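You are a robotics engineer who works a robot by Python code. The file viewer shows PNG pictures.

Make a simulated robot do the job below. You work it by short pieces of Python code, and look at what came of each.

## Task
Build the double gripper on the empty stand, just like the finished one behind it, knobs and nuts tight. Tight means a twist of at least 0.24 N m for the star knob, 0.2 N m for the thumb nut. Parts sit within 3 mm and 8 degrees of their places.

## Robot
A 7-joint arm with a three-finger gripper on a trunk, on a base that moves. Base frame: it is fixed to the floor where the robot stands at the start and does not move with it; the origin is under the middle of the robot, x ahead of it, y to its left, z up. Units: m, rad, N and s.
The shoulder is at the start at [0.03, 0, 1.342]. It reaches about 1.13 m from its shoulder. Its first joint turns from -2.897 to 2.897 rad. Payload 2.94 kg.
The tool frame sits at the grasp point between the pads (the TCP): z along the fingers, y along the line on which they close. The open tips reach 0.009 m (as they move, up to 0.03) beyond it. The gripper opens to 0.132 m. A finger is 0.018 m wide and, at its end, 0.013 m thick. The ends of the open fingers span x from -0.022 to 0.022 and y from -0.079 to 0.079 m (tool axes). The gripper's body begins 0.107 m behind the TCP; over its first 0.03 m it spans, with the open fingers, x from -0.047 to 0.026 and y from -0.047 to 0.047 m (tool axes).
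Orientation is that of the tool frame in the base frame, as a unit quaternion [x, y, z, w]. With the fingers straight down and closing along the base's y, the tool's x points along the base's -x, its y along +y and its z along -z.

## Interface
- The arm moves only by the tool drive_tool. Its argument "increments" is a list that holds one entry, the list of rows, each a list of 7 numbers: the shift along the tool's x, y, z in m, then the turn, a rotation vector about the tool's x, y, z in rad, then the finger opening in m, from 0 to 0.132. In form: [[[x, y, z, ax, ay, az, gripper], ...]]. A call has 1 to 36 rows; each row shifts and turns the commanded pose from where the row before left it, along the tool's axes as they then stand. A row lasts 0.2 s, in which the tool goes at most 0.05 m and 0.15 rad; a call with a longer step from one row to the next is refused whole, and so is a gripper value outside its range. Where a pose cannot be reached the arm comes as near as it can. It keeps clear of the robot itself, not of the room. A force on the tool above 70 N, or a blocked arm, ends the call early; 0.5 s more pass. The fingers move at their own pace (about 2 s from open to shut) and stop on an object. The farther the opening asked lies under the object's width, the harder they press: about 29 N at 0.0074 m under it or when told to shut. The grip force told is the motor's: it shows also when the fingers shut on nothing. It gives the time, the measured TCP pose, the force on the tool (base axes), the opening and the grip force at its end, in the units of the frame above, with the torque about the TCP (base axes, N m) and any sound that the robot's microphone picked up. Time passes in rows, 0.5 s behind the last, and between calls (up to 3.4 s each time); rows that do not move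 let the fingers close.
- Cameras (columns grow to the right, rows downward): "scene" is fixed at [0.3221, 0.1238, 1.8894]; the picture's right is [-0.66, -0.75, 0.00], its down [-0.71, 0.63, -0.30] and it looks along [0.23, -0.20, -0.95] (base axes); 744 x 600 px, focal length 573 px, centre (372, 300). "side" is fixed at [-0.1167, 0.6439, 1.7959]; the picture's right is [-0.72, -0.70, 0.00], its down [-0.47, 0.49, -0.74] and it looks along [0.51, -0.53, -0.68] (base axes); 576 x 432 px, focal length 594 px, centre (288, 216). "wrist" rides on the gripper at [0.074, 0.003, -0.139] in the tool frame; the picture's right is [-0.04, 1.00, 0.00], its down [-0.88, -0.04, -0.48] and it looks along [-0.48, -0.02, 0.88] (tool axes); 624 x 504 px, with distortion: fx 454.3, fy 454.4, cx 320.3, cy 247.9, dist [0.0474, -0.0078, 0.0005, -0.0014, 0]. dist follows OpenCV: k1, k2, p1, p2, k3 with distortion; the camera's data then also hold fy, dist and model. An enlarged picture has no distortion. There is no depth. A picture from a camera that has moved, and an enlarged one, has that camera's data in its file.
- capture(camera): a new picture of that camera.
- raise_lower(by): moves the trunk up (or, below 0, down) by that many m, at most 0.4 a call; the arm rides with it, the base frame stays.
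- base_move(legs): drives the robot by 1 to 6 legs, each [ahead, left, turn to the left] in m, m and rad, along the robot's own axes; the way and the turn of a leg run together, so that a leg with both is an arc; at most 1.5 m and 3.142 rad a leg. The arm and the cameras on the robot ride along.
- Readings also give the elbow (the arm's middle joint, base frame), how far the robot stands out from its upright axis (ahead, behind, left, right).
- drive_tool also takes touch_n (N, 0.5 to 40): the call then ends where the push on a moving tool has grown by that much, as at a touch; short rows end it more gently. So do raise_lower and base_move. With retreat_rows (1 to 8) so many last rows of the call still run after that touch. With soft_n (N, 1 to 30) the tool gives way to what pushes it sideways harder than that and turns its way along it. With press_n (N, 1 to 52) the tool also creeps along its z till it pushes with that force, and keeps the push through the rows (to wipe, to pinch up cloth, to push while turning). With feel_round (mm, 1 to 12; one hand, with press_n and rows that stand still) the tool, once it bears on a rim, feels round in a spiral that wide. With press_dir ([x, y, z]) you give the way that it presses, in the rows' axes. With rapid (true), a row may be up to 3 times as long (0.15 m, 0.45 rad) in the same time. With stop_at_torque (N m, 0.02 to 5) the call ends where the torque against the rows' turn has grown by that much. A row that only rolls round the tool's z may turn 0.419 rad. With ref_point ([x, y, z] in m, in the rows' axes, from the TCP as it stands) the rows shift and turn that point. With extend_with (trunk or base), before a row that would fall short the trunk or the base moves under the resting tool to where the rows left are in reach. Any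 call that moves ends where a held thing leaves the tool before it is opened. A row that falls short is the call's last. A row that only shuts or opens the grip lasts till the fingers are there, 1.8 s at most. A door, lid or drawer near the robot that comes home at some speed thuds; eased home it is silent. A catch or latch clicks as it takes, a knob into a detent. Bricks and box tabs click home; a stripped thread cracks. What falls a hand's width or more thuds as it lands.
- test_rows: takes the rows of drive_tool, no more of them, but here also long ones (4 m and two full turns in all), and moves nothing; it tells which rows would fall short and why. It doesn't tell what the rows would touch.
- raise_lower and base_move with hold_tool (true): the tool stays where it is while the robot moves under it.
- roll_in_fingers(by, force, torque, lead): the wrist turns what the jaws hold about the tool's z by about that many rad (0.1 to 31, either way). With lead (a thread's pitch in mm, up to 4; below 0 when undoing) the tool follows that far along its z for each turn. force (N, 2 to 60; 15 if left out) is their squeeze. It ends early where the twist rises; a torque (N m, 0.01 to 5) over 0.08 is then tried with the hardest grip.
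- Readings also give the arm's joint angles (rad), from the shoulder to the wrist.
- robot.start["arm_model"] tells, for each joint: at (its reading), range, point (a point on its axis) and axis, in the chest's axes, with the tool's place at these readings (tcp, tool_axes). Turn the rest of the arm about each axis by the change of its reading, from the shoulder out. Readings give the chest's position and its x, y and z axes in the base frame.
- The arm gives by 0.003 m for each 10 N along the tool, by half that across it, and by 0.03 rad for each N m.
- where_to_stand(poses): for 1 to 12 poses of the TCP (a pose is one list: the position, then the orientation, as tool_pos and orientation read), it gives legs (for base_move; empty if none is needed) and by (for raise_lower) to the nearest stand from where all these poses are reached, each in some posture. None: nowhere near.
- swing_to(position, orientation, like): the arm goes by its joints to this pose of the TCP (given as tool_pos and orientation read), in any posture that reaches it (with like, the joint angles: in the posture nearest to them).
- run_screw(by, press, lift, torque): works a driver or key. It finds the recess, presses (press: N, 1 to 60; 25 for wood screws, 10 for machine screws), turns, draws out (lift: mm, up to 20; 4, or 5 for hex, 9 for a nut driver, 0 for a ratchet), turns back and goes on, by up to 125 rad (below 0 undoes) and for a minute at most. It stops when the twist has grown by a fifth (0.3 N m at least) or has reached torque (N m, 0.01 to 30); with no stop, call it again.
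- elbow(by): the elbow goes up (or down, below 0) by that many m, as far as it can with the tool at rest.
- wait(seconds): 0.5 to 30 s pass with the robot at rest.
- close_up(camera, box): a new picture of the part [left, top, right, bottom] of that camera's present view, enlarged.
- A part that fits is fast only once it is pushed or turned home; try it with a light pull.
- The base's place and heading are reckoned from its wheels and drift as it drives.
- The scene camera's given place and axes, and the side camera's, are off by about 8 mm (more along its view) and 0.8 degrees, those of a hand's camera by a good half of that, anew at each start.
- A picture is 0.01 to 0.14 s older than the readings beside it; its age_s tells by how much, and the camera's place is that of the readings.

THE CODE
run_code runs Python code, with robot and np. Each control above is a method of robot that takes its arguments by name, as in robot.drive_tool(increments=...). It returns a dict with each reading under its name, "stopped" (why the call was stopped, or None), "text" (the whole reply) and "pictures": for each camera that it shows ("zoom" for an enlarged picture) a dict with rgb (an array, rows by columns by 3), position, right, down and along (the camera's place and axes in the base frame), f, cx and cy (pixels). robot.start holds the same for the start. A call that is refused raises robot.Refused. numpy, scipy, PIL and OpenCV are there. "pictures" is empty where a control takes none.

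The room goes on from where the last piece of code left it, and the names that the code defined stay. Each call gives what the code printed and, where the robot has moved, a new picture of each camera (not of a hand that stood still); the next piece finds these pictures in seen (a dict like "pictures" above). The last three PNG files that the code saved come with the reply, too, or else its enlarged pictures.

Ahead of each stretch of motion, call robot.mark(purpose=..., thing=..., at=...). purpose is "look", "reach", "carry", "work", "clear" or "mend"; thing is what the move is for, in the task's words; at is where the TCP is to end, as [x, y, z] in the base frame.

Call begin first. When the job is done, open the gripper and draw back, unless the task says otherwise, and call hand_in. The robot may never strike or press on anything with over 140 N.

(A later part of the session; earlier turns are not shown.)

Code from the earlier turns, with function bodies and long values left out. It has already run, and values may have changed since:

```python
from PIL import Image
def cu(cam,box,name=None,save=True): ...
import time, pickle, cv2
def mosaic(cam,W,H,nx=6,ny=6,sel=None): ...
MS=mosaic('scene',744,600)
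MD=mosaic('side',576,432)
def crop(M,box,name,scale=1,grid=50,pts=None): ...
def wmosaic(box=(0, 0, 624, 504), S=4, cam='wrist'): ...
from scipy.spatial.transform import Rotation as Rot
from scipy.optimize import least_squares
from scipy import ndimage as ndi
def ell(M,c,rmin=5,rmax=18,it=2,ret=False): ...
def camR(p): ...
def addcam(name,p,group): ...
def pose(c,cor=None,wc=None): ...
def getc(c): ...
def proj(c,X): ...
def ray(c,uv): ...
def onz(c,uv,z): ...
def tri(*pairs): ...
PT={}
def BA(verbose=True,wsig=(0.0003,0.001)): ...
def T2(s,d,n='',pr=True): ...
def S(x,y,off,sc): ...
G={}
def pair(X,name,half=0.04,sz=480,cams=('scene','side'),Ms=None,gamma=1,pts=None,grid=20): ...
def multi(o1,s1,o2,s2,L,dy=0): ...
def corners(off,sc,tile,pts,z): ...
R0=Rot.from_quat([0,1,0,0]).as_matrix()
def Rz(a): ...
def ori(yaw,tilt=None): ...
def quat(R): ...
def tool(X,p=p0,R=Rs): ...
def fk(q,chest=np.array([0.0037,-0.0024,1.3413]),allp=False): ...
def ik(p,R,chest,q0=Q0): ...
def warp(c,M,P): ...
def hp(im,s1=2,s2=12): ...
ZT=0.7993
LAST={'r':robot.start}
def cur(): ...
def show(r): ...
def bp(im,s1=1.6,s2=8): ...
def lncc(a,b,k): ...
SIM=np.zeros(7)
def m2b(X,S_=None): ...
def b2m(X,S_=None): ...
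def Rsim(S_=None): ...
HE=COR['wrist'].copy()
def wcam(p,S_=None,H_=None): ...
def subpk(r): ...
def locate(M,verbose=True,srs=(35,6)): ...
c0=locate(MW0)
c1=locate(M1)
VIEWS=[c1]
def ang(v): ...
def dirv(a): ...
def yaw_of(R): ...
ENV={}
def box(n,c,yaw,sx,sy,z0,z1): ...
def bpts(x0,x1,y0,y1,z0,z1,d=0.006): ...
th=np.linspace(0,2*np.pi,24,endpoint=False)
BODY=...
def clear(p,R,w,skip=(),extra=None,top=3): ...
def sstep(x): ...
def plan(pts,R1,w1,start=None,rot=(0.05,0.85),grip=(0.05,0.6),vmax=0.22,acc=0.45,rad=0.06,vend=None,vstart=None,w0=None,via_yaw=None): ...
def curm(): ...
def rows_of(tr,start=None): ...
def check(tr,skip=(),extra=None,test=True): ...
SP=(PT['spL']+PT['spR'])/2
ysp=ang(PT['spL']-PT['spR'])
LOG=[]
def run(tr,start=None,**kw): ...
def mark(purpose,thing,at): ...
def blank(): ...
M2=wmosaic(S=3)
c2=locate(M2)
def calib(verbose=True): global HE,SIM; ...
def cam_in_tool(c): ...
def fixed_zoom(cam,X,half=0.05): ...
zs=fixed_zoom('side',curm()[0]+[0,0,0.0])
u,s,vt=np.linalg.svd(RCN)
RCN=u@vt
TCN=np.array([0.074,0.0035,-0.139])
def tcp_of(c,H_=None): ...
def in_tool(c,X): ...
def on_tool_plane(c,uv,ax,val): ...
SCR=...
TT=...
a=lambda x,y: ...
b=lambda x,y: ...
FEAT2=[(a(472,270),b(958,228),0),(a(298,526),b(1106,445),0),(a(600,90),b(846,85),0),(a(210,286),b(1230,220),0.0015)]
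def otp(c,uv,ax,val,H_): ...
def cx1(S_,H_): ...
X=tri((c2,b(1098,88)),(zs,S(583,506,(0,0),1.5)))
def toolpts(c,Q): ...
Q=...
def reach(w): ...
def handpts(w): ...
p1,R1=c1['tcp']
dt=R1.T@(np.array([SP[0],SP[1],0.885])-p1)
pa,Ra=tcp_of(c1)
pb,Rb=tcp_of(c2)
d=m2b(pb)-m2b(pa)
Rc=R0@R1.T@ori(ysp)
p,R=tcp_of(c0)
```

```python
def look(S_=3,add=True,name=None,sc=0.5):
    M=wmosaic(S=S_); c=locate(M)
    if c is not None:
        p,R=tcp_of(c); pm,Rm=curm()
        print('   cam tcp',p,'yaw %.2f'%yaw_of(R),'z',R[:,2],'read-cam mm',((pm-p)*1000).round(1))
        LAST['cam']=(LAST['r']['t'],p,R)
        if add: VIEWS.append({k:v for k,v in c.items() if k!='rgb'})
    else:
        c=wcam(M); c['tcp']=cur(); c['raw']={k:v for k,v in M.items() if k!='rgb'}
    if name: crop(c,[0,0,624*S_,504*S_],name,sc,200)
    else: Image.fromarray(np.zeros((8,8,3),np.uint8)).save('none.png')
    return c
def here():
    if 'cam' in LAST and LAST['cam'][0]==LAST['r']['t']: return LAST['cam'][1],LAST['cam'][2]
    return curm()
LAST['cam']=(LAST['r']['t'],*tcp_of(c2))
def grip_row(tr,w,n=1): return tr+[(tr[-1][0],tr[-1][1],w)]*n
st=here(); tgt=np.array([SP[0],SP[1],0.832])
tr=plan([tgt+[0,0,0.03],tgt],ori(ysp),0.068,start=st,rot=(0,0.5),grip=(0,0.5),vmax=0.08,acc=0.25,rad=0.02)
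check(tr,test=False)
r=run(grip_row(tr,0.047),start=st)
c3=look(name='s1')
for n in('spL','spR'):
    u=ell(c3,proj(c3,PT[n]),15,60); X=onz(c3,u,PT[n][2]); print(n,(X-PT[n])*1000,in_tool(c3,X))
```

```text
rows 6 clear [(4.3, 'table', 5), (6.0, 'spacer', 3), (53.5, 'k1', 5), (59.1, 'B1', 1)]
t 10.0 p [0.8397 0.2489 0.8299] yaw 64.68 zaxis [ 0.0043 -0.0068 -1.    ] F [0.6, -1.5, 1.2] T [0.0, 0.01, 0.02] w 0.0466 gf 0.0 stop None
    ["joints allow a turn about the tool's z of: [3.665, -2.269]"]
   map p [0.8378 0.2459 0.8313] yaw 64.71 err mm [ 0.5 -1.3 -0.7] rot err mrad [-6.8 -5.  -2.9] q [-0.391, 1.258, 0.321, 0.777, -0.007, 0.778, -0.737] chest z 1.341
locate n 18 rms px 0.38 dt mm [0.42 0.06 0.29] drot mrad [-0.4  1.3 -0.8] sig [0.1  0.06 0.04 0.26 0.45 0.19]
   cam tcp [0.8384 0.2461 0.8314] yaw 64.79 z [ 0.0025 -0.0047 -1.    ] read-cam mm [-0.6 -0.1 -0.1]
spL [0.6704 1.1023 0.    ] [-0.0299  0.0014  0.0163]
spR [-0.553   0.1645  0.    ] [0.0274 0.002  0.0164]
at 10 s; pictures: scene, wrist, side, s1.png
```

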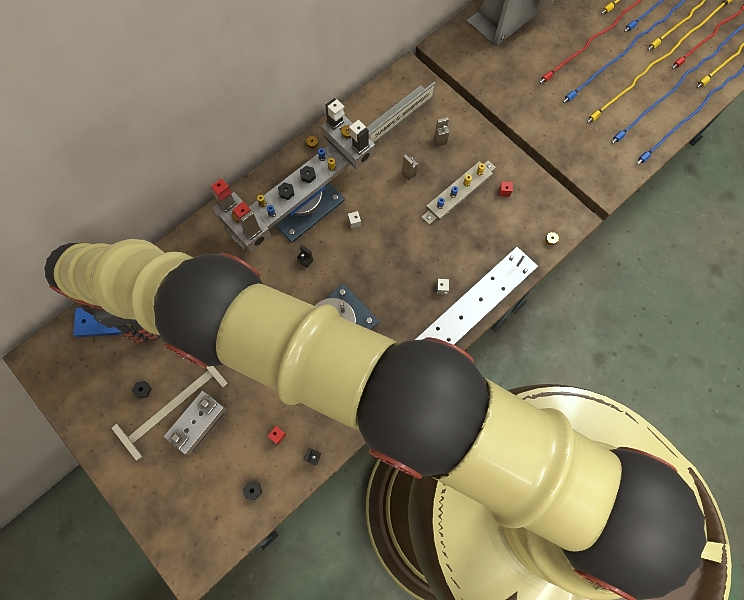

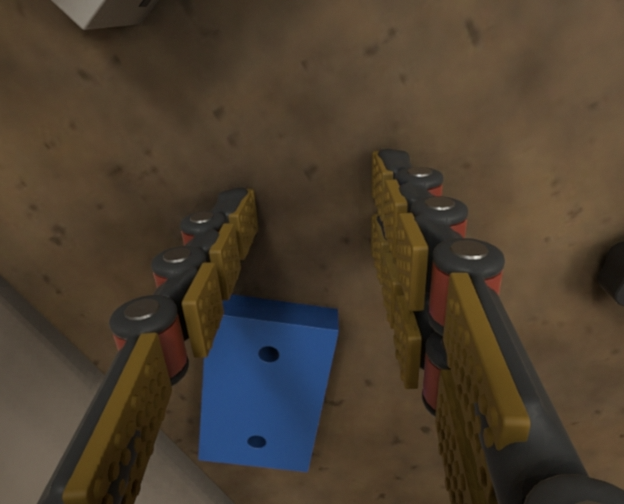

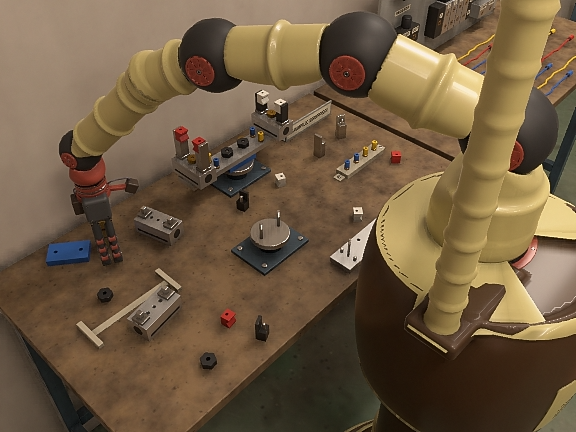

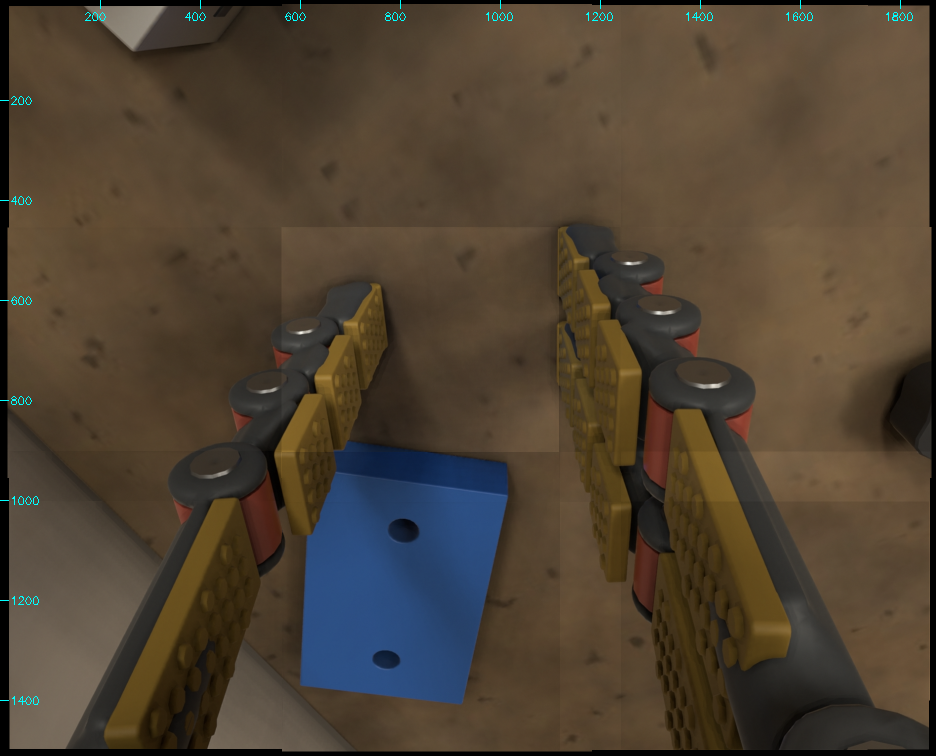

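```python
print(LOG[-1])
z=0.8151
hs=[onz(c3,ell(c3,S(*q,(0,0),0.5),10,40),z) for q in[(403,530),(386,659)]]
print(hs,np.linalg.norm(hs[0]-hs[1]),in_tool(c3,hs),ang(hs[1]-hs[0]))
print('corners',in_tool(c3,[onz(c3,S(*q,(0,0),0.5),z) for q in[(507,495),(463,703),(301,684)]]))
zs=fixed_zoom('side',(hs[0]+SP)/2+[0,0,0.02]); z2=fixed_zoom('scene',hs[0])
Image.fromarray(np.hstack([crop(zs,[0,0,576,432],None,600/432,50)[:600],crop(z2,[0,0,744,600],None,1,50)])).save('s1.png')
for w in rows_of(grip_row(tr,0.047),st): print(np.round(w,4))
```

```text
t: 10.0
tool_pos: [0.8397, 0.2489, 0.8299]
orientation: [-0.535, 0.845, -0.004, 0.0]
wrist_force: [0.6, -1.5, 1.2]
wrist_torque: [0.0, 0.01, 0.02]
gripper_width: 0.0466
gripper_force: 0.0
joint angles: [-0.391, 1.258, 0.321, 0.777, -0.007, 0.778, -0.737]
elbow: [0.5366, 0.1242, 1.3658]
joints allow a turn about the tool's z of: [3.665, -2.269]
trunk travel left (down, up): [-0.405, 0.135]
robot x, y, heading: [0.1023, -0.0396, -0.002]
stands out: [0.802, 0.299, 0.351, 0.27]
chest position: [0.111, -0.0364, 1.341]
chest axes: [[1.0, -0.0026, -0.0067], [0.0026, 1.0, -0.0034], [0.0067, 0.0033, 1.0]]
[array([0.885 , 0.2927, 0.8151]), array([0.9184, 0.3374, 0.8151])] 0.05578921975842784 [[-0.0622 -0.0223  0.0162]
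 [-0.1169 -0.0334  0.0161]] 53.314342052577416
corners [[-0.0502  0.0084  0.0161]
 [-0.1396 -0.0092  0.0159]
 [-0.1286 -0.0637  0.0162]]
[-0.0003 -0.0006  0.0042  0.0001 -0.     -0.      0.0748]
[-0.0008 -0.0015  0.0123  0.0007 -0.0005 -0.0002  0.0713]
[-0.0006 -0.0011  0.0147  0.0005 -0.0003 -0.0001  0.068 ]
[-0.0002 -0.0004  0.014   0.      0.      0.      0.068 ]
[-0.     -0.      0.0089  0.      0.      0.      0.068 ]
[0.    0.    0.003 0.    0.    0.    0.068]
[0.    0.    0.    0.    0.    0.    0.047]
at 10 s; pictures: s1.png
```

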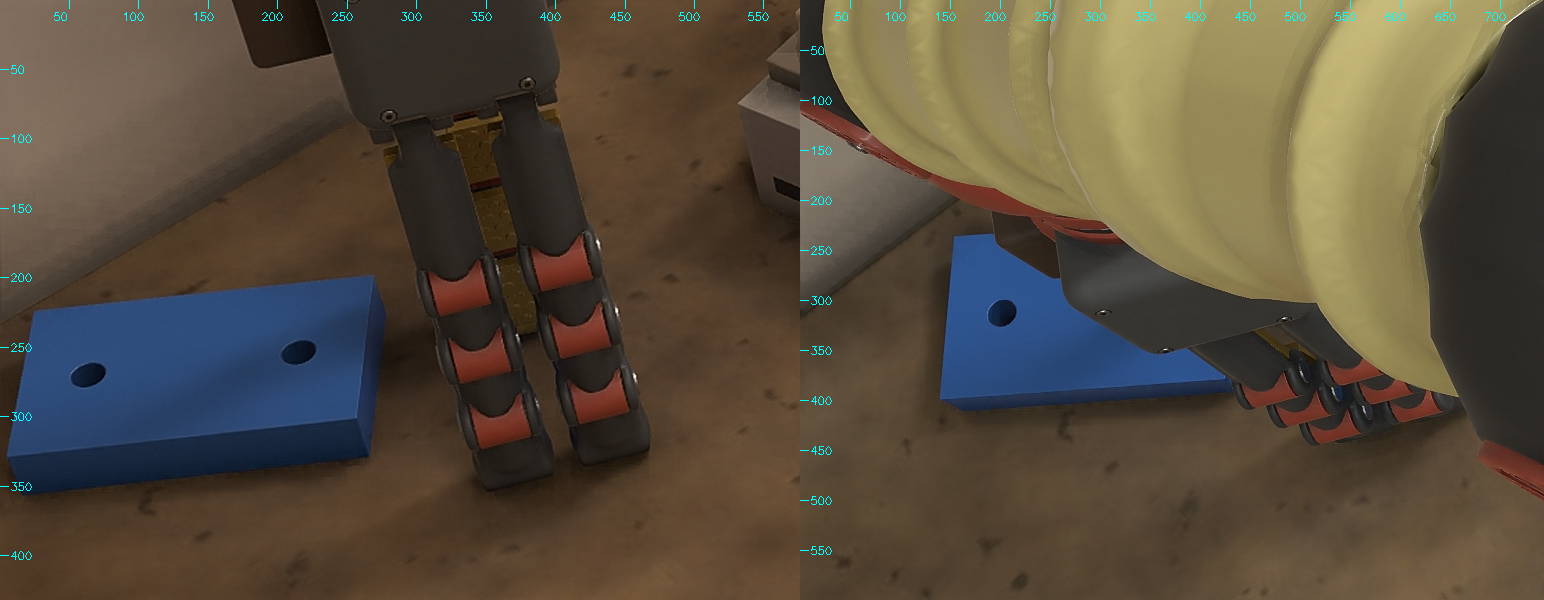

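```python
print(LOG[0])
PT['spR'],PT['spL']=hs; SP=(hs[0]+hs[1])/2; ysp=ang(hs[1]-hs[0]); box('spacer',SP,ysp,0.091,0.056,ZT,0.8151)
st=here(); tgt=np.array([SP[0],SP[1],0.8335])
tr=plan([st[0]+[0,0,0.04],tgt+[0,0,0.04],tgt],ori(ysp),0.074,start=st,rot=(0.15,0.7),grip=(0.1,0.6),vmax=0.12,acc=0.3,rad=0.03)
check(tr)
for k in (0.9,0.95):
    print(robot.test_rows(increments=[rows_of([(st[0]+k*(tgt-st[0]),ori(ysp),0.07)],st)])['text'])
```

```text
t: 7.7
tool_pos: [0.835, 0.2494, 0.8886]
orientation: [-0.536, 0.844, 0.001, -0.001]
wrist_force: [0.0, 0.4, 0.7]
wrist_torque: [0.0, -0.02, -0.02]
gripper_width: 0.0756
gripper_force: 0.0
joint angles: [-0.393, 1.124, 0.344, 0.873, 0.002, 0.794, -0.742]
elbow: [0.5257, 0.1224, 1.4196]
joints allow a turn about the tool's z of: [3.665, -2.269]
trunk travel left (down, up): [-0.405, 0.135]
robot x, y, heading: [0.1023, -0.0396, -0.004]
stands out: [0.797, 0.299, 0.35, 0.27]
chest position: [0.1107, -0.0365, 1.3411]
chest axes: [[1.0, -0.0027, -0.0065], [0.0027, 1.0, -0.0033], [0.0065, 0.0033, 1.0]]
rows 9 clear [(6.6, 'table', 8), (9.0, 'spacer', 7), (22.1, 'wall', 7), (58.1, 'B1', 0)]
  test: would fall short: row 7, 8 (row 7: the arm is stretched; short by 0.021 m and 0.0 rad; the last pose is in reach with the trunk moved by -0.1 m; with extend_with the robot looks for a place from which the rows are in reach)
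would fall short: row 1 (row 1: the arm is stretched; short by 0.01 m and 0.017 rad; the last pose is in reach with the trunk moved by -0.05 m; with extend_with the robot looks for a place from which the rows are in reach)
would fall short: row 1 (row 1: the arm is stretched; short by 0.015 m and 0.035 rad; the last pose is in reach with the trunk moved by -0.05 m; with extend_with the robot looks for a place from which the rows are in reach)
at 10 s; pictures: scene, wrist, side
```

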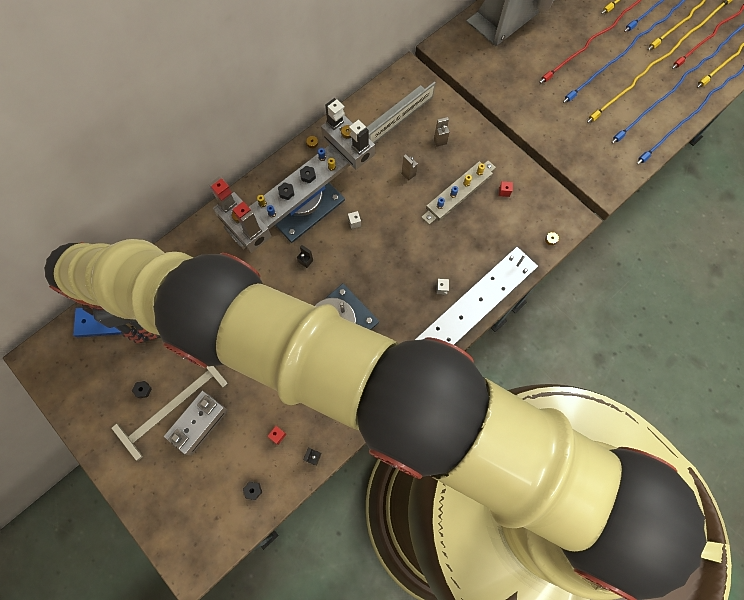

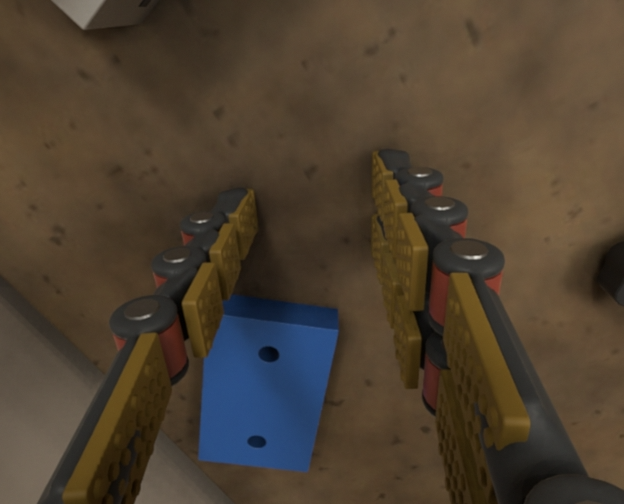

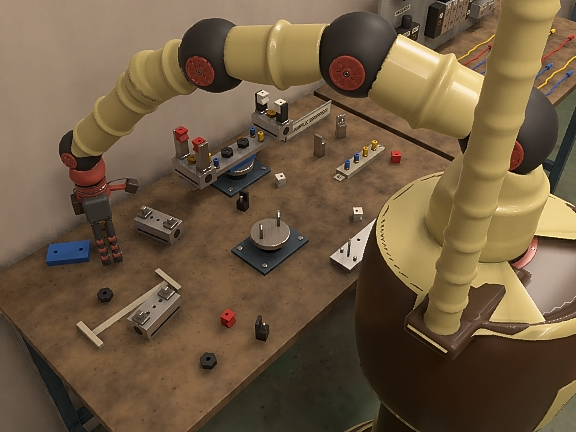

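```python
mark('mend','blue spacer',tgt)
hv=tgt+[-0.004,-0.004,0.042]
tr=plan([st[0]+[0,0,0.045],hv],ori(ysp),0.074,start=st,rot=(0.25,0.95),grip=(0.2,0.9),vmax=0.12,acc=0.25,rad=0.03)
check(tr)
r=run(tr,start=st)
r=show(robot.raise_lower(by=-0.15,hold_tool=True)); print(r['joint angles'],r['chest position'],r['chest axes'])
c=look()
for n in('spL','spR'):
    u=ell(c,proj(c,PT[n]),10,45); X=onz(c,u,PT[n][2]); print(n,(X-PT[n])*1000)
```

```text
rows 8 clear [(7.0, 'table', 0), (26.1, 'wall', 7), (31.6, 'spacer', 0), (58.1, 'B1', 0)]
  test: every row is in reach
t 12.0 p [0.9053 0.3166 0.8748] yaw 53.64 zaxis [-0.0009  0.0018 -1.    ] F [0.4, 0.9, -0.2] T [-0.02, 0.05, -0.01] w 0.0743 gf 0.0 stop None
    ["joints allow a turn about the tool's z of: [0.698, -0.175]"]
   map p [0.9033 0.3136 0.8762] yaw 53.67 err mm [5.5 2.5 0.7] rot err mrad [1.8 0.2 6.2] q [-0.435, 1.796, -0.093, 0.133, 0.003, 1.299, -0.504] chest z 1.3376
t 15.9 p [0.8974 0.3136 0.8671] yaw 53.64 zaxis [-0.0197 -0.0055 -0.9998] F [0.2, 0.6, 0.3] T [0.02, -0.02, 0.02] w 0.0743 gf 0.1 stop None
[-0.435, 1.979, -0.464, -0.003, 0.003, 1.642, -0.504] [0.1088, -0.0361, 1.1931] [[1.0, -0.0027, -0.0068], [0.0027, 1.0, -0.0039], [0.0068, 0.0038, 1.0]]
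locate n 16 rms px 0.30 dt mm [-0.92 -0.31  0.21] drot mrad [-0.2 -0.1 -1.3] sig [0.12 0.08 0.03 0.31 0.51 0.13]
   cam tcp [0.8946 0.3114 0.8683] yaw 53.71 z [-0.018  -0.006  -0.9998] read-cam mm [ 0.8 -0.8  0.2]
spL [0.0411 0.0942 0.    ]
spR [0.0135 0.0703 0.    ]
at 16 s; pictures: scene, wrist, side, none.png
```

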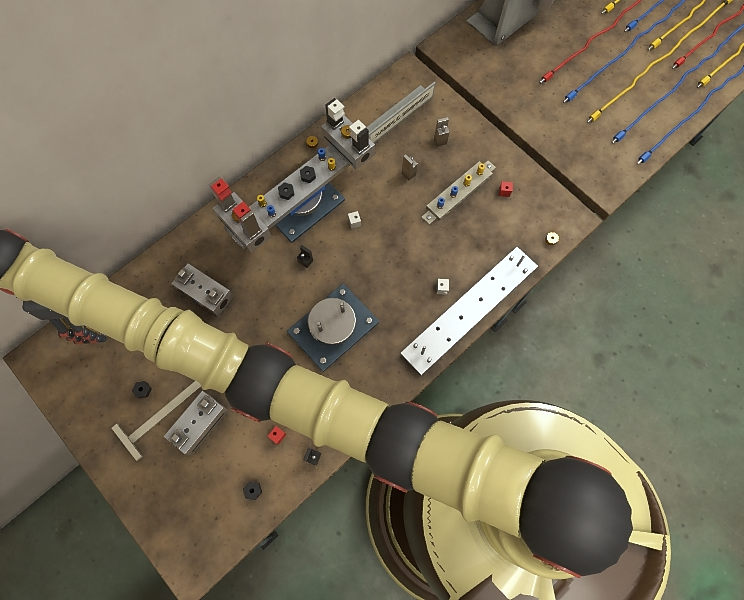

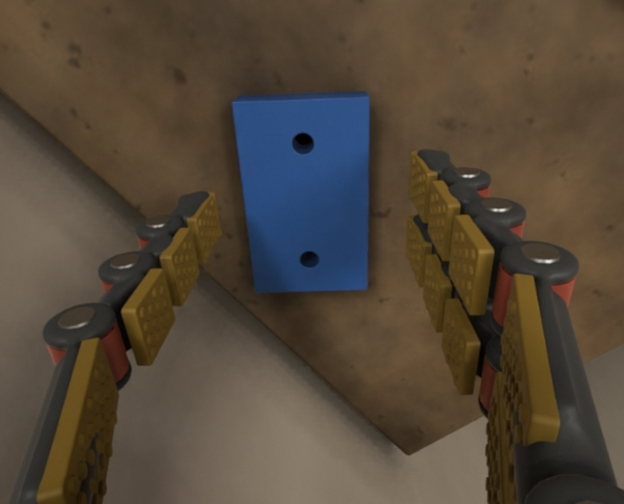

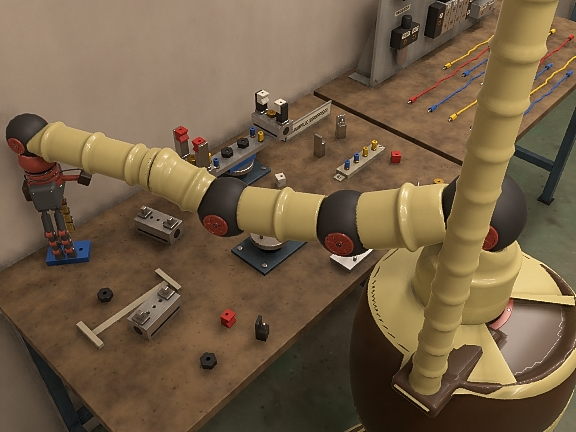

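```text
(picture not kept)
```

```python
q=np.array(r['joint angles']); ch=np.array(r['chest position']); CA=np.array(r['chest axes']).T
u,s,vt=np.linalg.svd(CA); CA=u@vt
def fkb(q):
    p,R=fk(q,np.zeros(3)); return ch+CA@p,CA@R
print('fk now',fkb(q)[0],cur()[0],fkb(q)[1][:,2]); off=cur()[0]-fkb(q)[0]
hv=tgt+[0,0,0.035]; pb=m2b(hv); Rb=Rsim()@ori(ysp)
q1,e=ik(CA.T@(pb-off-ch),CA.T@Rb,np.zeros(3),np.array([-0.435,1.4,0.15,0.35,0,1.25,-0.5])); print(q1,e)
for t in np.linspace(0,1,7):
    p,R=fkb(q+(q1-q)*t); p=b2m(p+off); print(p,R[:,2],clear(p,R,0.074,top=2))
```

```text
fk now [0.8937 0.3161 0.869 ] [0.8974 0.3136 0.8671] [-0.0164 -0.0082 -0.9998]
[-0.4364  1.2704  0.2081  0.4295  0.0042  1.2283 -0.4976] 1.9699760626394755e-08
[0.8954 0.3106 0.8685] [-0.0164 -0.0082 -0.9998] [(23.5, 'wall'), (26.1, 'spacer')]
[0.9074 0.3164 0.8674] [-0.0138 -0.0068 -0.9999] [(12.2, 'wall'), (25.2, 'spacer')]
[0.9152 0.3203 0.8671] [-0.0112 -0.0054 -0.9999] [(5.2, 'wall'), (24.4, 'spacer')]
[0.9185 0.3221 0.8673] [-0.0086 -0.004  -1.    ] [(2.6, 'wall'), (24.5, 'spacer')]
[0.9173 0.3218 0.8678] [-0.006  -0.0026 -1.    ] [(4.5, 'wall'), (25.0, 'spacer')]
[0.9117 0.3194 0.8682] [-0.0033 -0.0013 -1.    ] [(11.0, 'wall'), (25.8, 'spacer')]
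[0.9017 0.3151 0.8685] [-0.0007  0.     -1.    ] [(21.8, 'wall'), (27.3, 'spacer')]
at 16 s; pictures: none, as the robot has not moved
```

```python
for a3 in(-0.42,-0.3,-0.2,-0.1,0.0):
    def res(qq):
        p,R=fkb(qq); return np.r_[(p+off-pb)*100,Rot.from_matrix(R@Rb.T).as_rotvec()*30,(qq[2]-a3)*10]
    q2=least_squares(res,np.array([-0.435,1.5,a3,0.7,0,1.2,-0.5])).x
    out=[]
    for t in np.linspace(0,1,9):
        p,R=fkb(q+(q2-q)*t); p=b2m(p+off); out.append((clear(p,R,0.074,top=1)[0][0],p[2].round(4)))
    print(a3,q2.round(3),min(out),min(o[1] for o in out))
p,R=here(); zs=fixed_zoom('side',p+[0,0,0.24])
Q=[[0,0,-0.268],[0,0,-0.2]]; print(proj(zs,p+np.array(Q)@R.T),'px per mm',zs['f']/((p+[0,0,0.268]-pose(zs)[1])@pose(zs)[0][:,2])/1000)
crop(zs,[0,0,576,432],'s1',1.2,50,pts=proj(zs,p+BODY[-144:]@R.T));
```

```text
-0.42 [-0.436  1.556 -0.42   0.809  0.004  1.192 -0.498] (5.7, np.float64(0.8671)) 0.8671
-0.3 [-0.436  1.483 -0.3    0.775  0.004  1.178 -0.498] (4.3, np.float64(0.8667)) 0.8667
-0.2 [-0.436  1.429 -0.2    0.733  0.004  1.174 -0.498] (3.4, np.float64(0.8666)) 0.8666
-0.1 [-0.436  1.381 -0.1    0.68   0.004  1.176 -0.498] (2.8, np.float64(0.8666)) 0.8666
0.0 [-0.436  1.338  0.     0.614  0.004  1.185 -0.498] (2.4, np.float64(0.8667)) 0.8667
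[[171.2678 144.2051]
 [234.013  314.9228]] px per mm 3.136058049340596
at 16 s; pictures: s1.png
```

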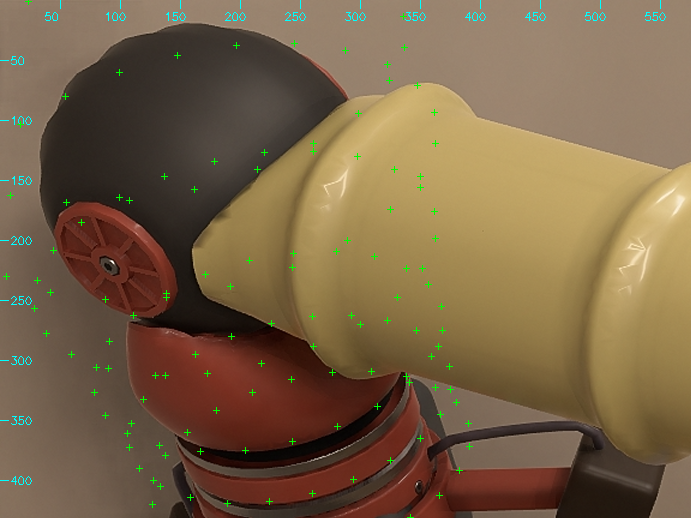

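```python
BODY=np.vstack([bpts(-0.027,0.027,-0.046,0.046,-0.17,-0.107,0.008),bpts(-0.048,-0.026,-0.02,0.02,-0.17,-0.115,0.008),bpts(0.06,0.098,-0.015,0.02,-0.17,-0.125,0.008),bpts(0.026,0.06,-0.006,0.01,-0.175,-0.15,0.008)]+[np.c_[r_*np.cos(th),r_*np.sin(th),np.full(24,z)] for z,r_ in[(-0.17,.04),(-0.19,.037),(-0.21,.04),(-0.24,.045),(-0.27,.046),(-0.3,.04)]])
hv=tgt+[-0.007,0.002,0.036]; pb=m2b(hv)
q1,e=ik(CA.T@(pb-off-ch),CA.T@Rb,np.zeros(3),np.array([-0.435,1.35,0.1,0.55,0,1.2,-0.5])); print(q1,e)
print([clear(b2m(fkb(q+(q1-q)*t)[0]+off),fkb(q+(q1-q)*t)[1],0.074,top=1) for t in np.linspace(0,1,7)])
r=show(robot.swing_to(position=pb.tolist(),orientation=quat(Rb),like=q1.tolist())); print(r['joint angles'],r['elbow'],r['chest position'])
print((cur()[0]-pb)*1000)
c=look()
for n in('spL','spR'):
    u=ell(c,proj(c,PT[n]),10,45); X=onz(c,u,PT[n][2]); print(n,(X-PT[n])*1000)
```

```text
[-0.4421  1.2684  0.1057  0.5918  0.0042  1.1704 -0.4922] 8.48237005685351e-09
[[(26.1, 'spacer')], [(20.1, 'wall')], [(13.0, 'wall')], [(11.0, 'wall')], [(14.1, 'wall')], [(22.3, 'wall')], [(26.8, 'spacer')]]
t 19.1 p [0.8966 0.3186 0.8698] yaw 53.39 zaxis [-0.0045 -0.0045 -1.    ] F [-0.4, 0.8, -0.6] T [0.01, -0.03, 0.01] w 0.0743 gf 0.1 stop None
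[-0.442, 1.278, 0.066, 0.62, 0.002, 1.176, -0.494] [0.5322, 0.1475, 1.2654] [0.1077, -0.037, 1.1888]
[-0.1392 -1.4873  1.6608]
locate n 16 rms px 0.46 dt mm [ 0.89 -0.52  0.06] drot mrad [ 0.5  0.8 -2.4] sig [0.24 0.15 0.05 0.59 0.98 0.23]
   cam tcp [0.8946 0.3174 0.8702] yaw 53.42 z [-0.0058 -0.0013 -1.    ] read-cam mm [-0.  -1.8  0.9]
spL [0.094  0.0664 0.    ]
spR [0.042  0.0288 0.    ]
at 19 s; pictures: scene, wrist, side, none.png
```

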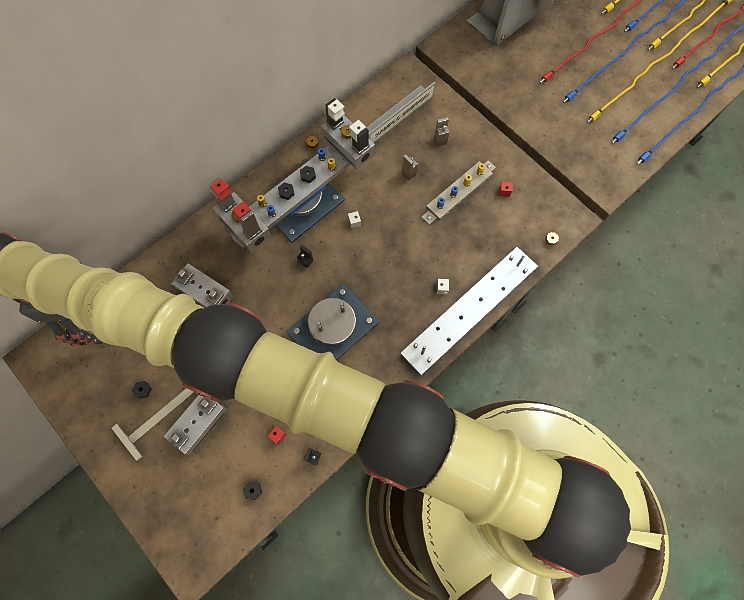

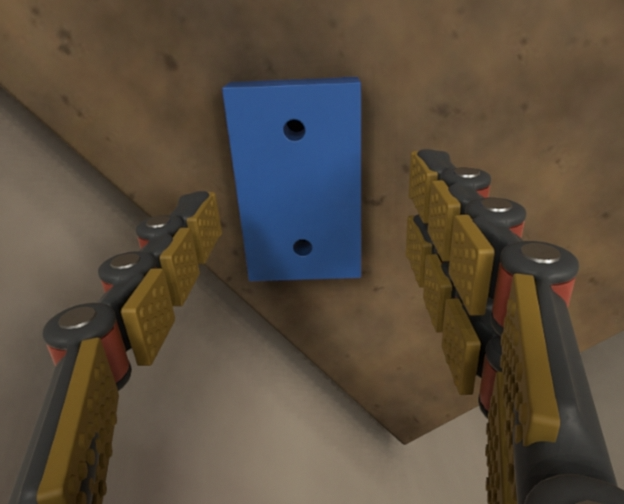

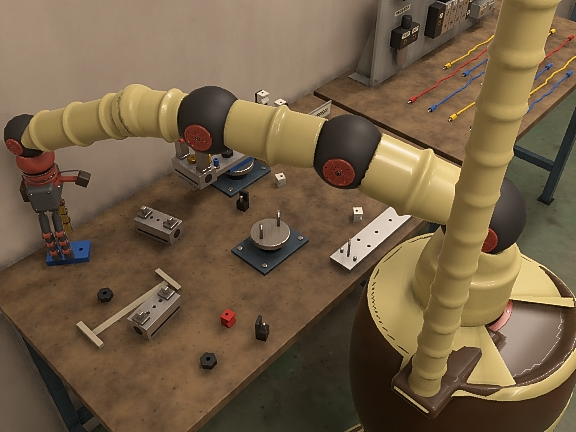

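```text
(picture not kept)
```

```python
LAST['cmd']=(hv.copy(),ori(ysp))
def cmd(): return LAST['cmd']
st=cmd()
tr=plan([tgt+[0,0,0.02],tgt],ori(ysp),0.074,start=st,vmax=0.05,acc=0.2,rad=0.015)
check(tr)
r=run(tr,start=st,touch_n=4)
c=look()
def spholes(c,z=0.8151):
    out=[]
    for n in('spL','spR'):
        u,a_,b_,ok=ell(c,proj(c,PT[n]),10,45,ret=True); X=onz(c,u,z); print(n,((X-PT[n])*1000).round(2),in_tool(c,X),'ok',ok); out.append(X)
    return out
hs=spholes(c)
```

```text
rows 6 clear [(6.6, 'table', 5), (9.0, 'spacer', 3), (28.7, 'wall', 3)]
  test: every row is in reach
t 21.2 p [0.9034 0.318  0.8314] yaw 53.39 zaxis [-0.0072 -0.0036 -1.    ] F [0.1, 0.1, -0.2] T [-0.02, 0.0, -0.01] w 0.0743 gf 0.0 stop None
    ["joints allow a turn about the tool's z of: [3.491, -2.443]"]
   map p [0.9014 0.315  0.8328] yaw 53.41 err mm [-0.3 -0.1 -0.7] rot err mrad [-3.6  6.4  1.7] q [-0.436, 1.375, 0.044, 0.541, 0.002, 1.18, -0.499] chest z 1.1888
locate n 10 rms px 0.56 dt mm [ 0.86 -0.18  1.11] drot mrad [-3.3  0.7 -2.7] sig [0.49 0.64 0.18 3.6  2.74 0.43]
   cam tcp [0.9009 0.3155 0.8337] yaw 53.36 z [-0.0067 -0.0051 -1.    ] read-cam mm [ 0.5 -0.5 -0.9]
spL [-0.    0.05  0.  ] [-0.0283 -0.0009  0.0184] ok 0.8472222222222222
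spR [-0.04  0.13  0.  ] [ 0.0275 -0.0008  0.0189] ok 0.8333333333333334
at 21 s; pictures: scene, wrist, side, none.png
```

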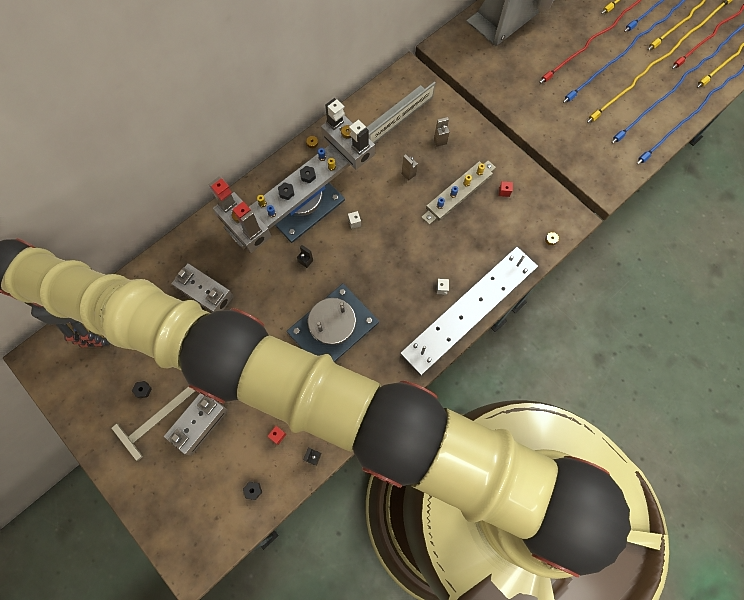

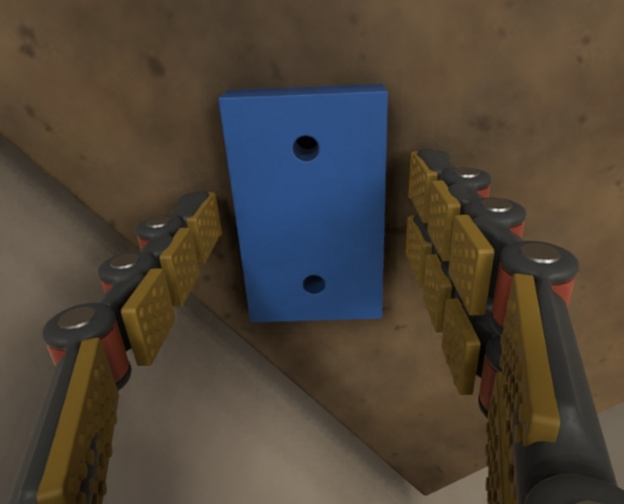

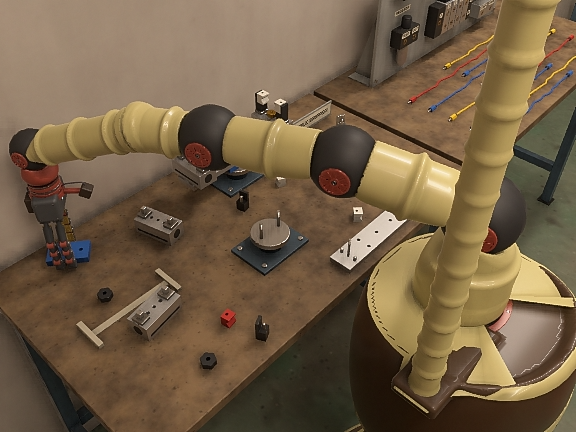

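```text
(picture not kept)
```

```python
def grip(w,n=1,**kw):
    st=cmd(); return run([(st[0],st[1],w)]*n,start=st,**kw)
r=grip(0.0525)
c=look(add=False); hs=spholes(c)
```

```text
t 23.1 p [0.9034 0.317  0.8339] yaw 53.39 zaxis [-0.0054 -0.0027 -1.    ] F [1.2, 0.3, 1.6] T [-0.08, 0.04, -0.02] w 0.056 gf 10.7 stop None
    ['mean force: [0.13, -0.11, 0.3]', "joints allow a turn about the tool's z of: [3.491, -2.443]"]
   map p [0.9014 0.314  0.8353] yaw 53.41 err mm [-0.3 -1.1  1.8] rot err mrad [-2.7  4.7  1.7] q [-0.436, 1.365, 0.049, 0.552, 0.003, 1.171, -0.499] chest z 1.1888
locate n 8 rms px 0.37 dt mm [-0.87  0.18 -0.39] drot mrad [-0.4  0.  -1.4] sig [0.14 0.1  0.05 0.46 0.69 0.2 ]
   cam tcp [0.9002 0.3148 0.8341] yaw 53.41 z [-0.0041 -0.0009 -1.    ] read-cam mm [ 1.2 -0.9  1.3]
spL [-0.79  0.69  0.  ] [-0.0292 -0.0001  0.0189] ok 0.9166666666666666
spR [-0.83  0.62  0.  ] [ 0.0268 -0.0001  0.0191] ok 0.7777777777777778
at 23 s; pictures: scene, wrist, side, none.png
```

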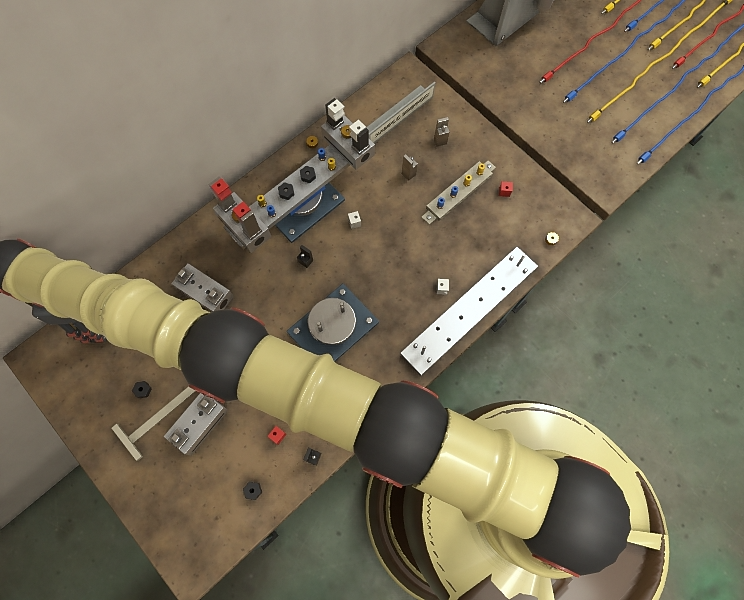

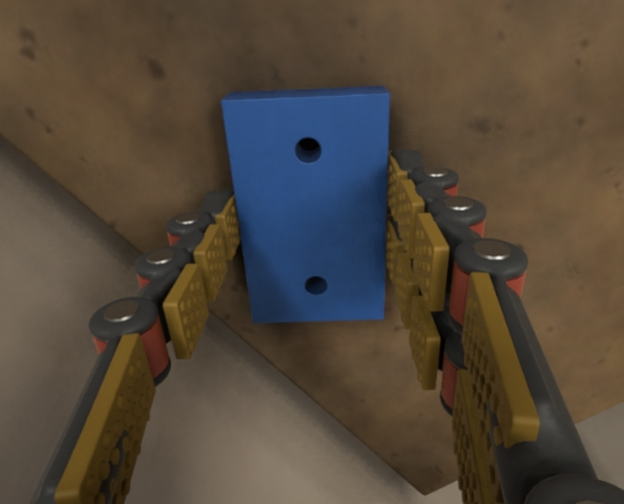

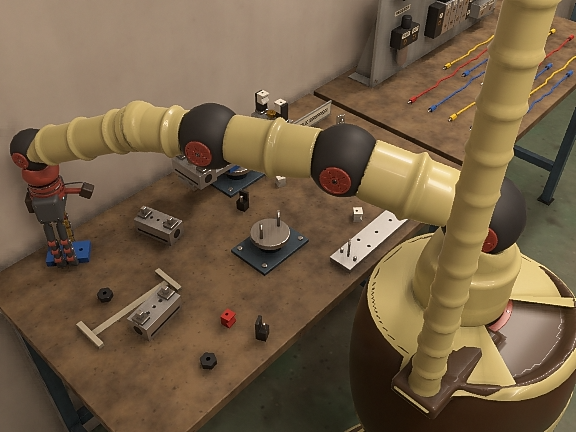

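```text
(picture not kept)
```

```python
def ell(M,c,rmin=5,rmax=18,it=2,ret=False,pol=1,arc=None,sm=0.8):
    im=M['rgb'] if isinstance(M,dict) else M
    c=np.array(c,float); R=int(rmax*1.5+8); x0,y0=int(c[0])-R,int(c[1])-R
    P=ndi.gaussian_filter(cv2.copyMakeBorder(im,R+2,R+2,R+2,R+2,cv2.BORDER_REPLICATE)[y0+R+2:y0+3*R+2,x0+R+2:x0+3*R+2].astype(float),(sm,sm,0))
    th=np.linspace(0,2*np.pi,72,endpoint=False) if arc is None else np.radians(np.linspace(*arc,72))
    for k in range(it):
        rs=np.arange(rmin,rmax,0.25)
        X=c[0]-0.5-x0+np.outer(np.cos(th),rs); Y=c[1]-0.5-y0+np.outer(np.sin(th),rs)
        V=np.stack([ndi.map_coordinates(P[...,ch],[Y,X],order=1) for ch in range(3)],-1).sum(-1)
        Gd=np.gradient(V,axis=1); Gd=np.abs(Gd) if pol==0 else Gd*pol
        r=rs[Gd.argmax(1)]; pts=c+np.c_[np.cos(th)*r,np.sin(th)*r]
        def res(p,q):
            d=q-p[:2]; a=np.arctan2(d[:,1],d[:,0])
            return np.hypot(*d.T)-1/np.sqrt(np.abs(p[2]+p[3]*np.cos(2*a)+p[4]*np.sin(2*a)))
        s=least_squares(res,[c[0],c[1],1/np.median(r)**2,0,0],args=(pts,),loss='cauchy',f_scale=0.4,x_scale=[1,1,1e-3,1e-3,1e-3]); c=s.x[:2]
    m=np.hypot(s.x[3],s.x[4]); a=1/np.sqrt(abs(s.x[2]-m)); b=1/np.sqrt(abs(s.x[2]+m))
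    return (c,a,b,np.mean(np.abs(s.fun)<0.7)) if ret else c
for n in('stL','stR'):
    u1=ell(MS,proj('scene',G[n]),4,12,pol=-1,ret=True); u2=ell(MD,proj('side',G[n]),3,9,pol=-1,ret=True); print(u1,u2); G[n+'2']=T2(u1[0],u2[0],n); print(G[n])
HELD=in_tool(c,hs)
STC=(G['stL']+G['stR'])/2; YS=ang(G['stL']-G['stR']); print(STC,YS)
ENV.pop('spacer')
mid=HELD.mean(0); extra=bpts(mid[0]-.0455,mid[0]+.0455,-.028,.028,mid[2],mid[2]+0.0158)
R1=ori(YS); hv=np.array([STC[0],STC[1],0.895+0.008+0.0158])-R1@mid
st=cmd()
tr=plan([st[0]+[-0.01,-0.005,0.11],hv+[0.02,0.02,0.025],hv],R1,0.0525,start=st,rot=(0.15,0.85),rad=[0.07,0.03],vmax=0.2)
check(tr,extra=extra)
mark('carry','blue spacer',hv-[0,0,0.054])
r=run(tr,start=st)
c=look(name='s1')
```

```text
(array([1912.3196, 1940.121 ]), np.float64(9.79838662931699), np.float64(9.27480758978591), np.float64(1.0)) (array([1564.9568, 1339.5046]), np.float64(7.990699573874449), np.float64(5.593032045341334), np.float64(0.9861111111111112))
stL [0.5908 0.0017 0.8953] err 0.0
[0.5909 0.0018 0.8949]
(array([2050.5263, 1822.1561]), np.float64(9.709294352694306), np.float64(9.038744760188873), np.float64(1.0)) (array([1669.7811, 1265.0033]), np.float64(7.931170166976326), np.float64(5.257557976214605), np.float64(0.9722222222222222))
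stR [ 0.5921 -0.0541  0.8953] err 0.1
[ 0.5919 -0.0541  0.895 ]
[ 0.5914 -0.0261  0.8949] 91.00470493120072
rows 17 clear [(7.7, 'table', 0), (8.0, 'studs', 16), (29.4, 'wall', 0), (52.7, 'B1p', 7), (53.0, 'flange', 16)]
  test: every row is in reach
t 27.7 p [ 0.593  -0.0234  0.9385] yaw 90.97 zaxis [-0.0028 -0.0029 -1.    ] F [0.3, -0.1, -1.3] T [0.03, 0.01, -0.01] w 0.056 gf 11.4 stop None
    ["joints allow a turn about the tool's z of: [4.538, -1.396]"]
   map p [ 0.5915 -0.0261  0.9396] yaw 91.00 err mm [0.2 1.2 1.8] rot err mrad [-2.9  2.1 -0.1] q [-0.038, 0.164, 0.574, 1.89, -0.003, 0.511, -1.548] chest z 1.1879
locate n 82 rms px 0.34 dt mm [-1.32 -0.73 -0.8 ] drot mrad [-0.4  0.2 -1.3] sig [0.06 0.03 0.03 0.09 0.15 0.06]
   cam tcp [ 0.5899 -0.0265  0.9381] yaw 90.94 z [-0.0021 -0.0031 -1.    ] read-cam mm [1.6 0.4 1.4]
at 28 s; pictures: scene, wrist, side, s1.png
```

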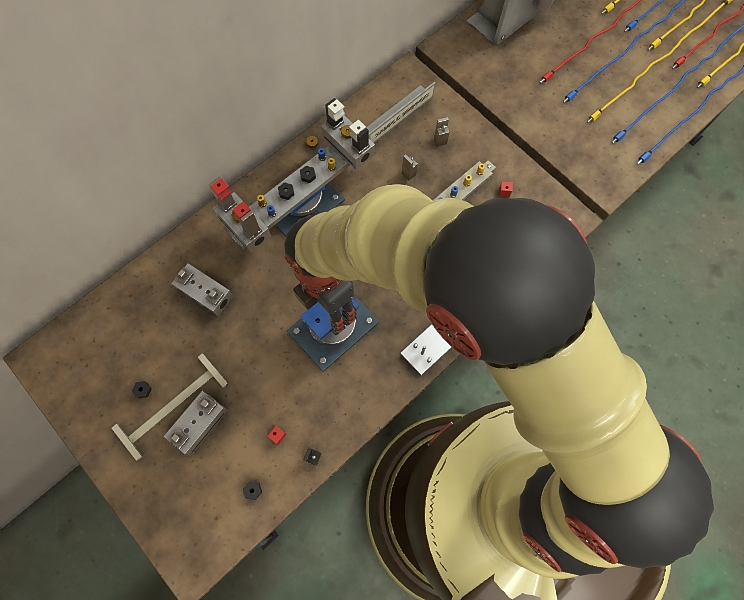

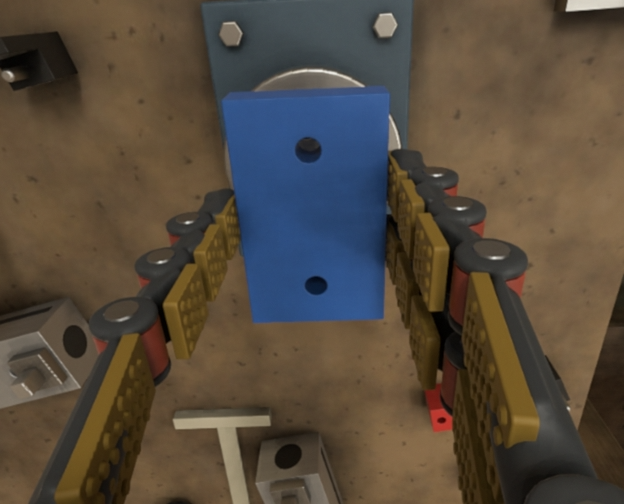

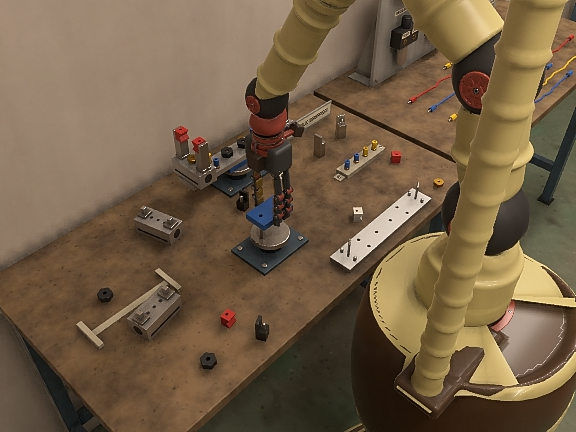

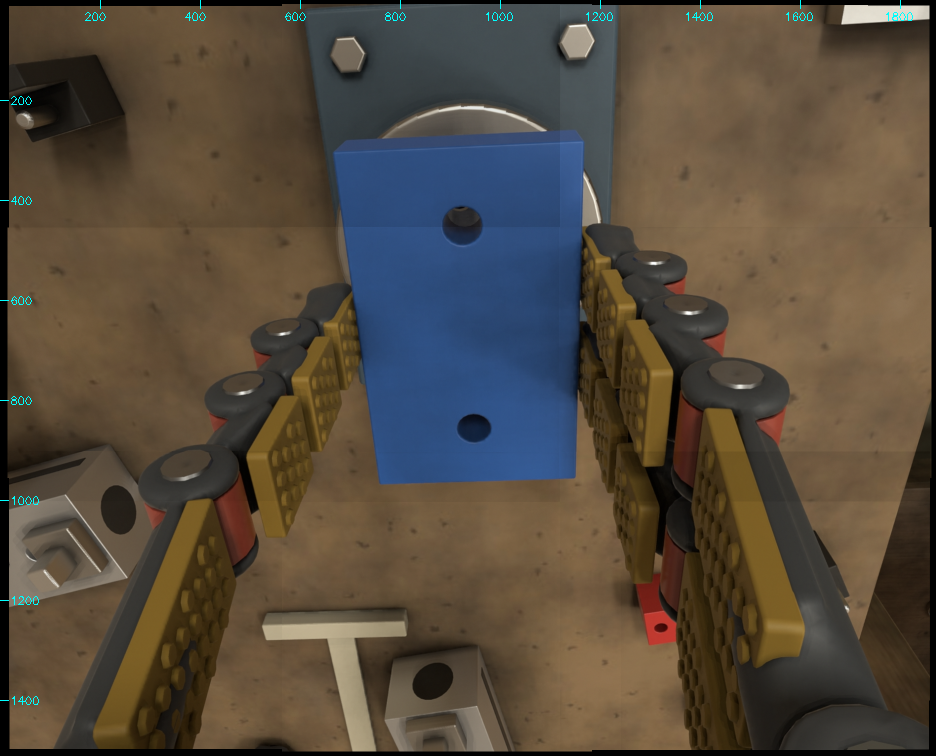

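```python
G['stL'],G['stR']=G['stL2'],G['stR2']; STC=(G['stL']+G['stR'])/2; YS=ang(G['stL']-G['stR']); print(STC,YS)
calib()
LAST['cam']=(LAST['r']['t'],*tcp_of(c))
W=toolpts(c,HELD); print(W)
zs=fixed_zoom('side',W[0]); zc=fixed_zoom('scene',W[0])
uw=[ell(c,proj(c,X),15,50) for X in W]
for z_,nm in((zs,'side'),(zc,'scene')):
    u=ell(z_,proj(z_,W[0]),5,22,ret=True); X=tri((c,uw[0]),(z_,u[0])); print(nm,u[3],X,(proj(z_,X)-u[0]).round(2),'vs stud',((X-G['stL'])*1000).round(2))
zt=X[2]
print([((onz(c,u,zt)-G[n])*1000).round(2) for u,n in zip(uw,('stL','stR'))])
```

```text
[ 0.5914 -0.0262  0.8953] 91.29400110697975
SIM [ 1.48  2.89 -1.28 -0.51  0.79  0.38  1.18] HE [  4.89   1.06   2.9    5.33 -12.1   -4.77]
sig [0.38 0.31 0.66 0.84 1.02 0.89 0.66 0.2  0.33 0.54 0.78 0.96 1.29]
[[-0.4 -0.2 -0.1  0.2  0.6 -0.8]
 [ 0.2 -0.2  0.2 -0.1  0.7 -1.4]
 [-0.3 -0.3 -0.1 -0.  -1.1 -0.5]
 [ 1.2  0.1 -0.  -0.2  0.4  0. ]
 [-0.6  0.3  0.2 -0.9 -0.4  1.1]
 [-0.6 -0.1 -0.9  2.9 -0.3  1.5]
 [ 1.1  0.5  0.8 -0.  -0.5  0.1]]
[[ 0.5896  0.0026  0.9194]
 [ 0.5904 -0.0533  0.9193]]
side 1.0 [0.5895 0.0025 0.9192] [0.03 0.01] vs stud [-1.3   0.76 23.94]
scene 0.9861111111111112 [0.5895 0.0025 0.9193] [0.04 0.03] vs stud [-1.3   0.75 23.95]
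[array([-1.31,  0.74, 23.95]), array([-1.72,  0.6 , 23.95])]
at 28 s; pictures: 286_zoom.png, 287_zoom.png
```

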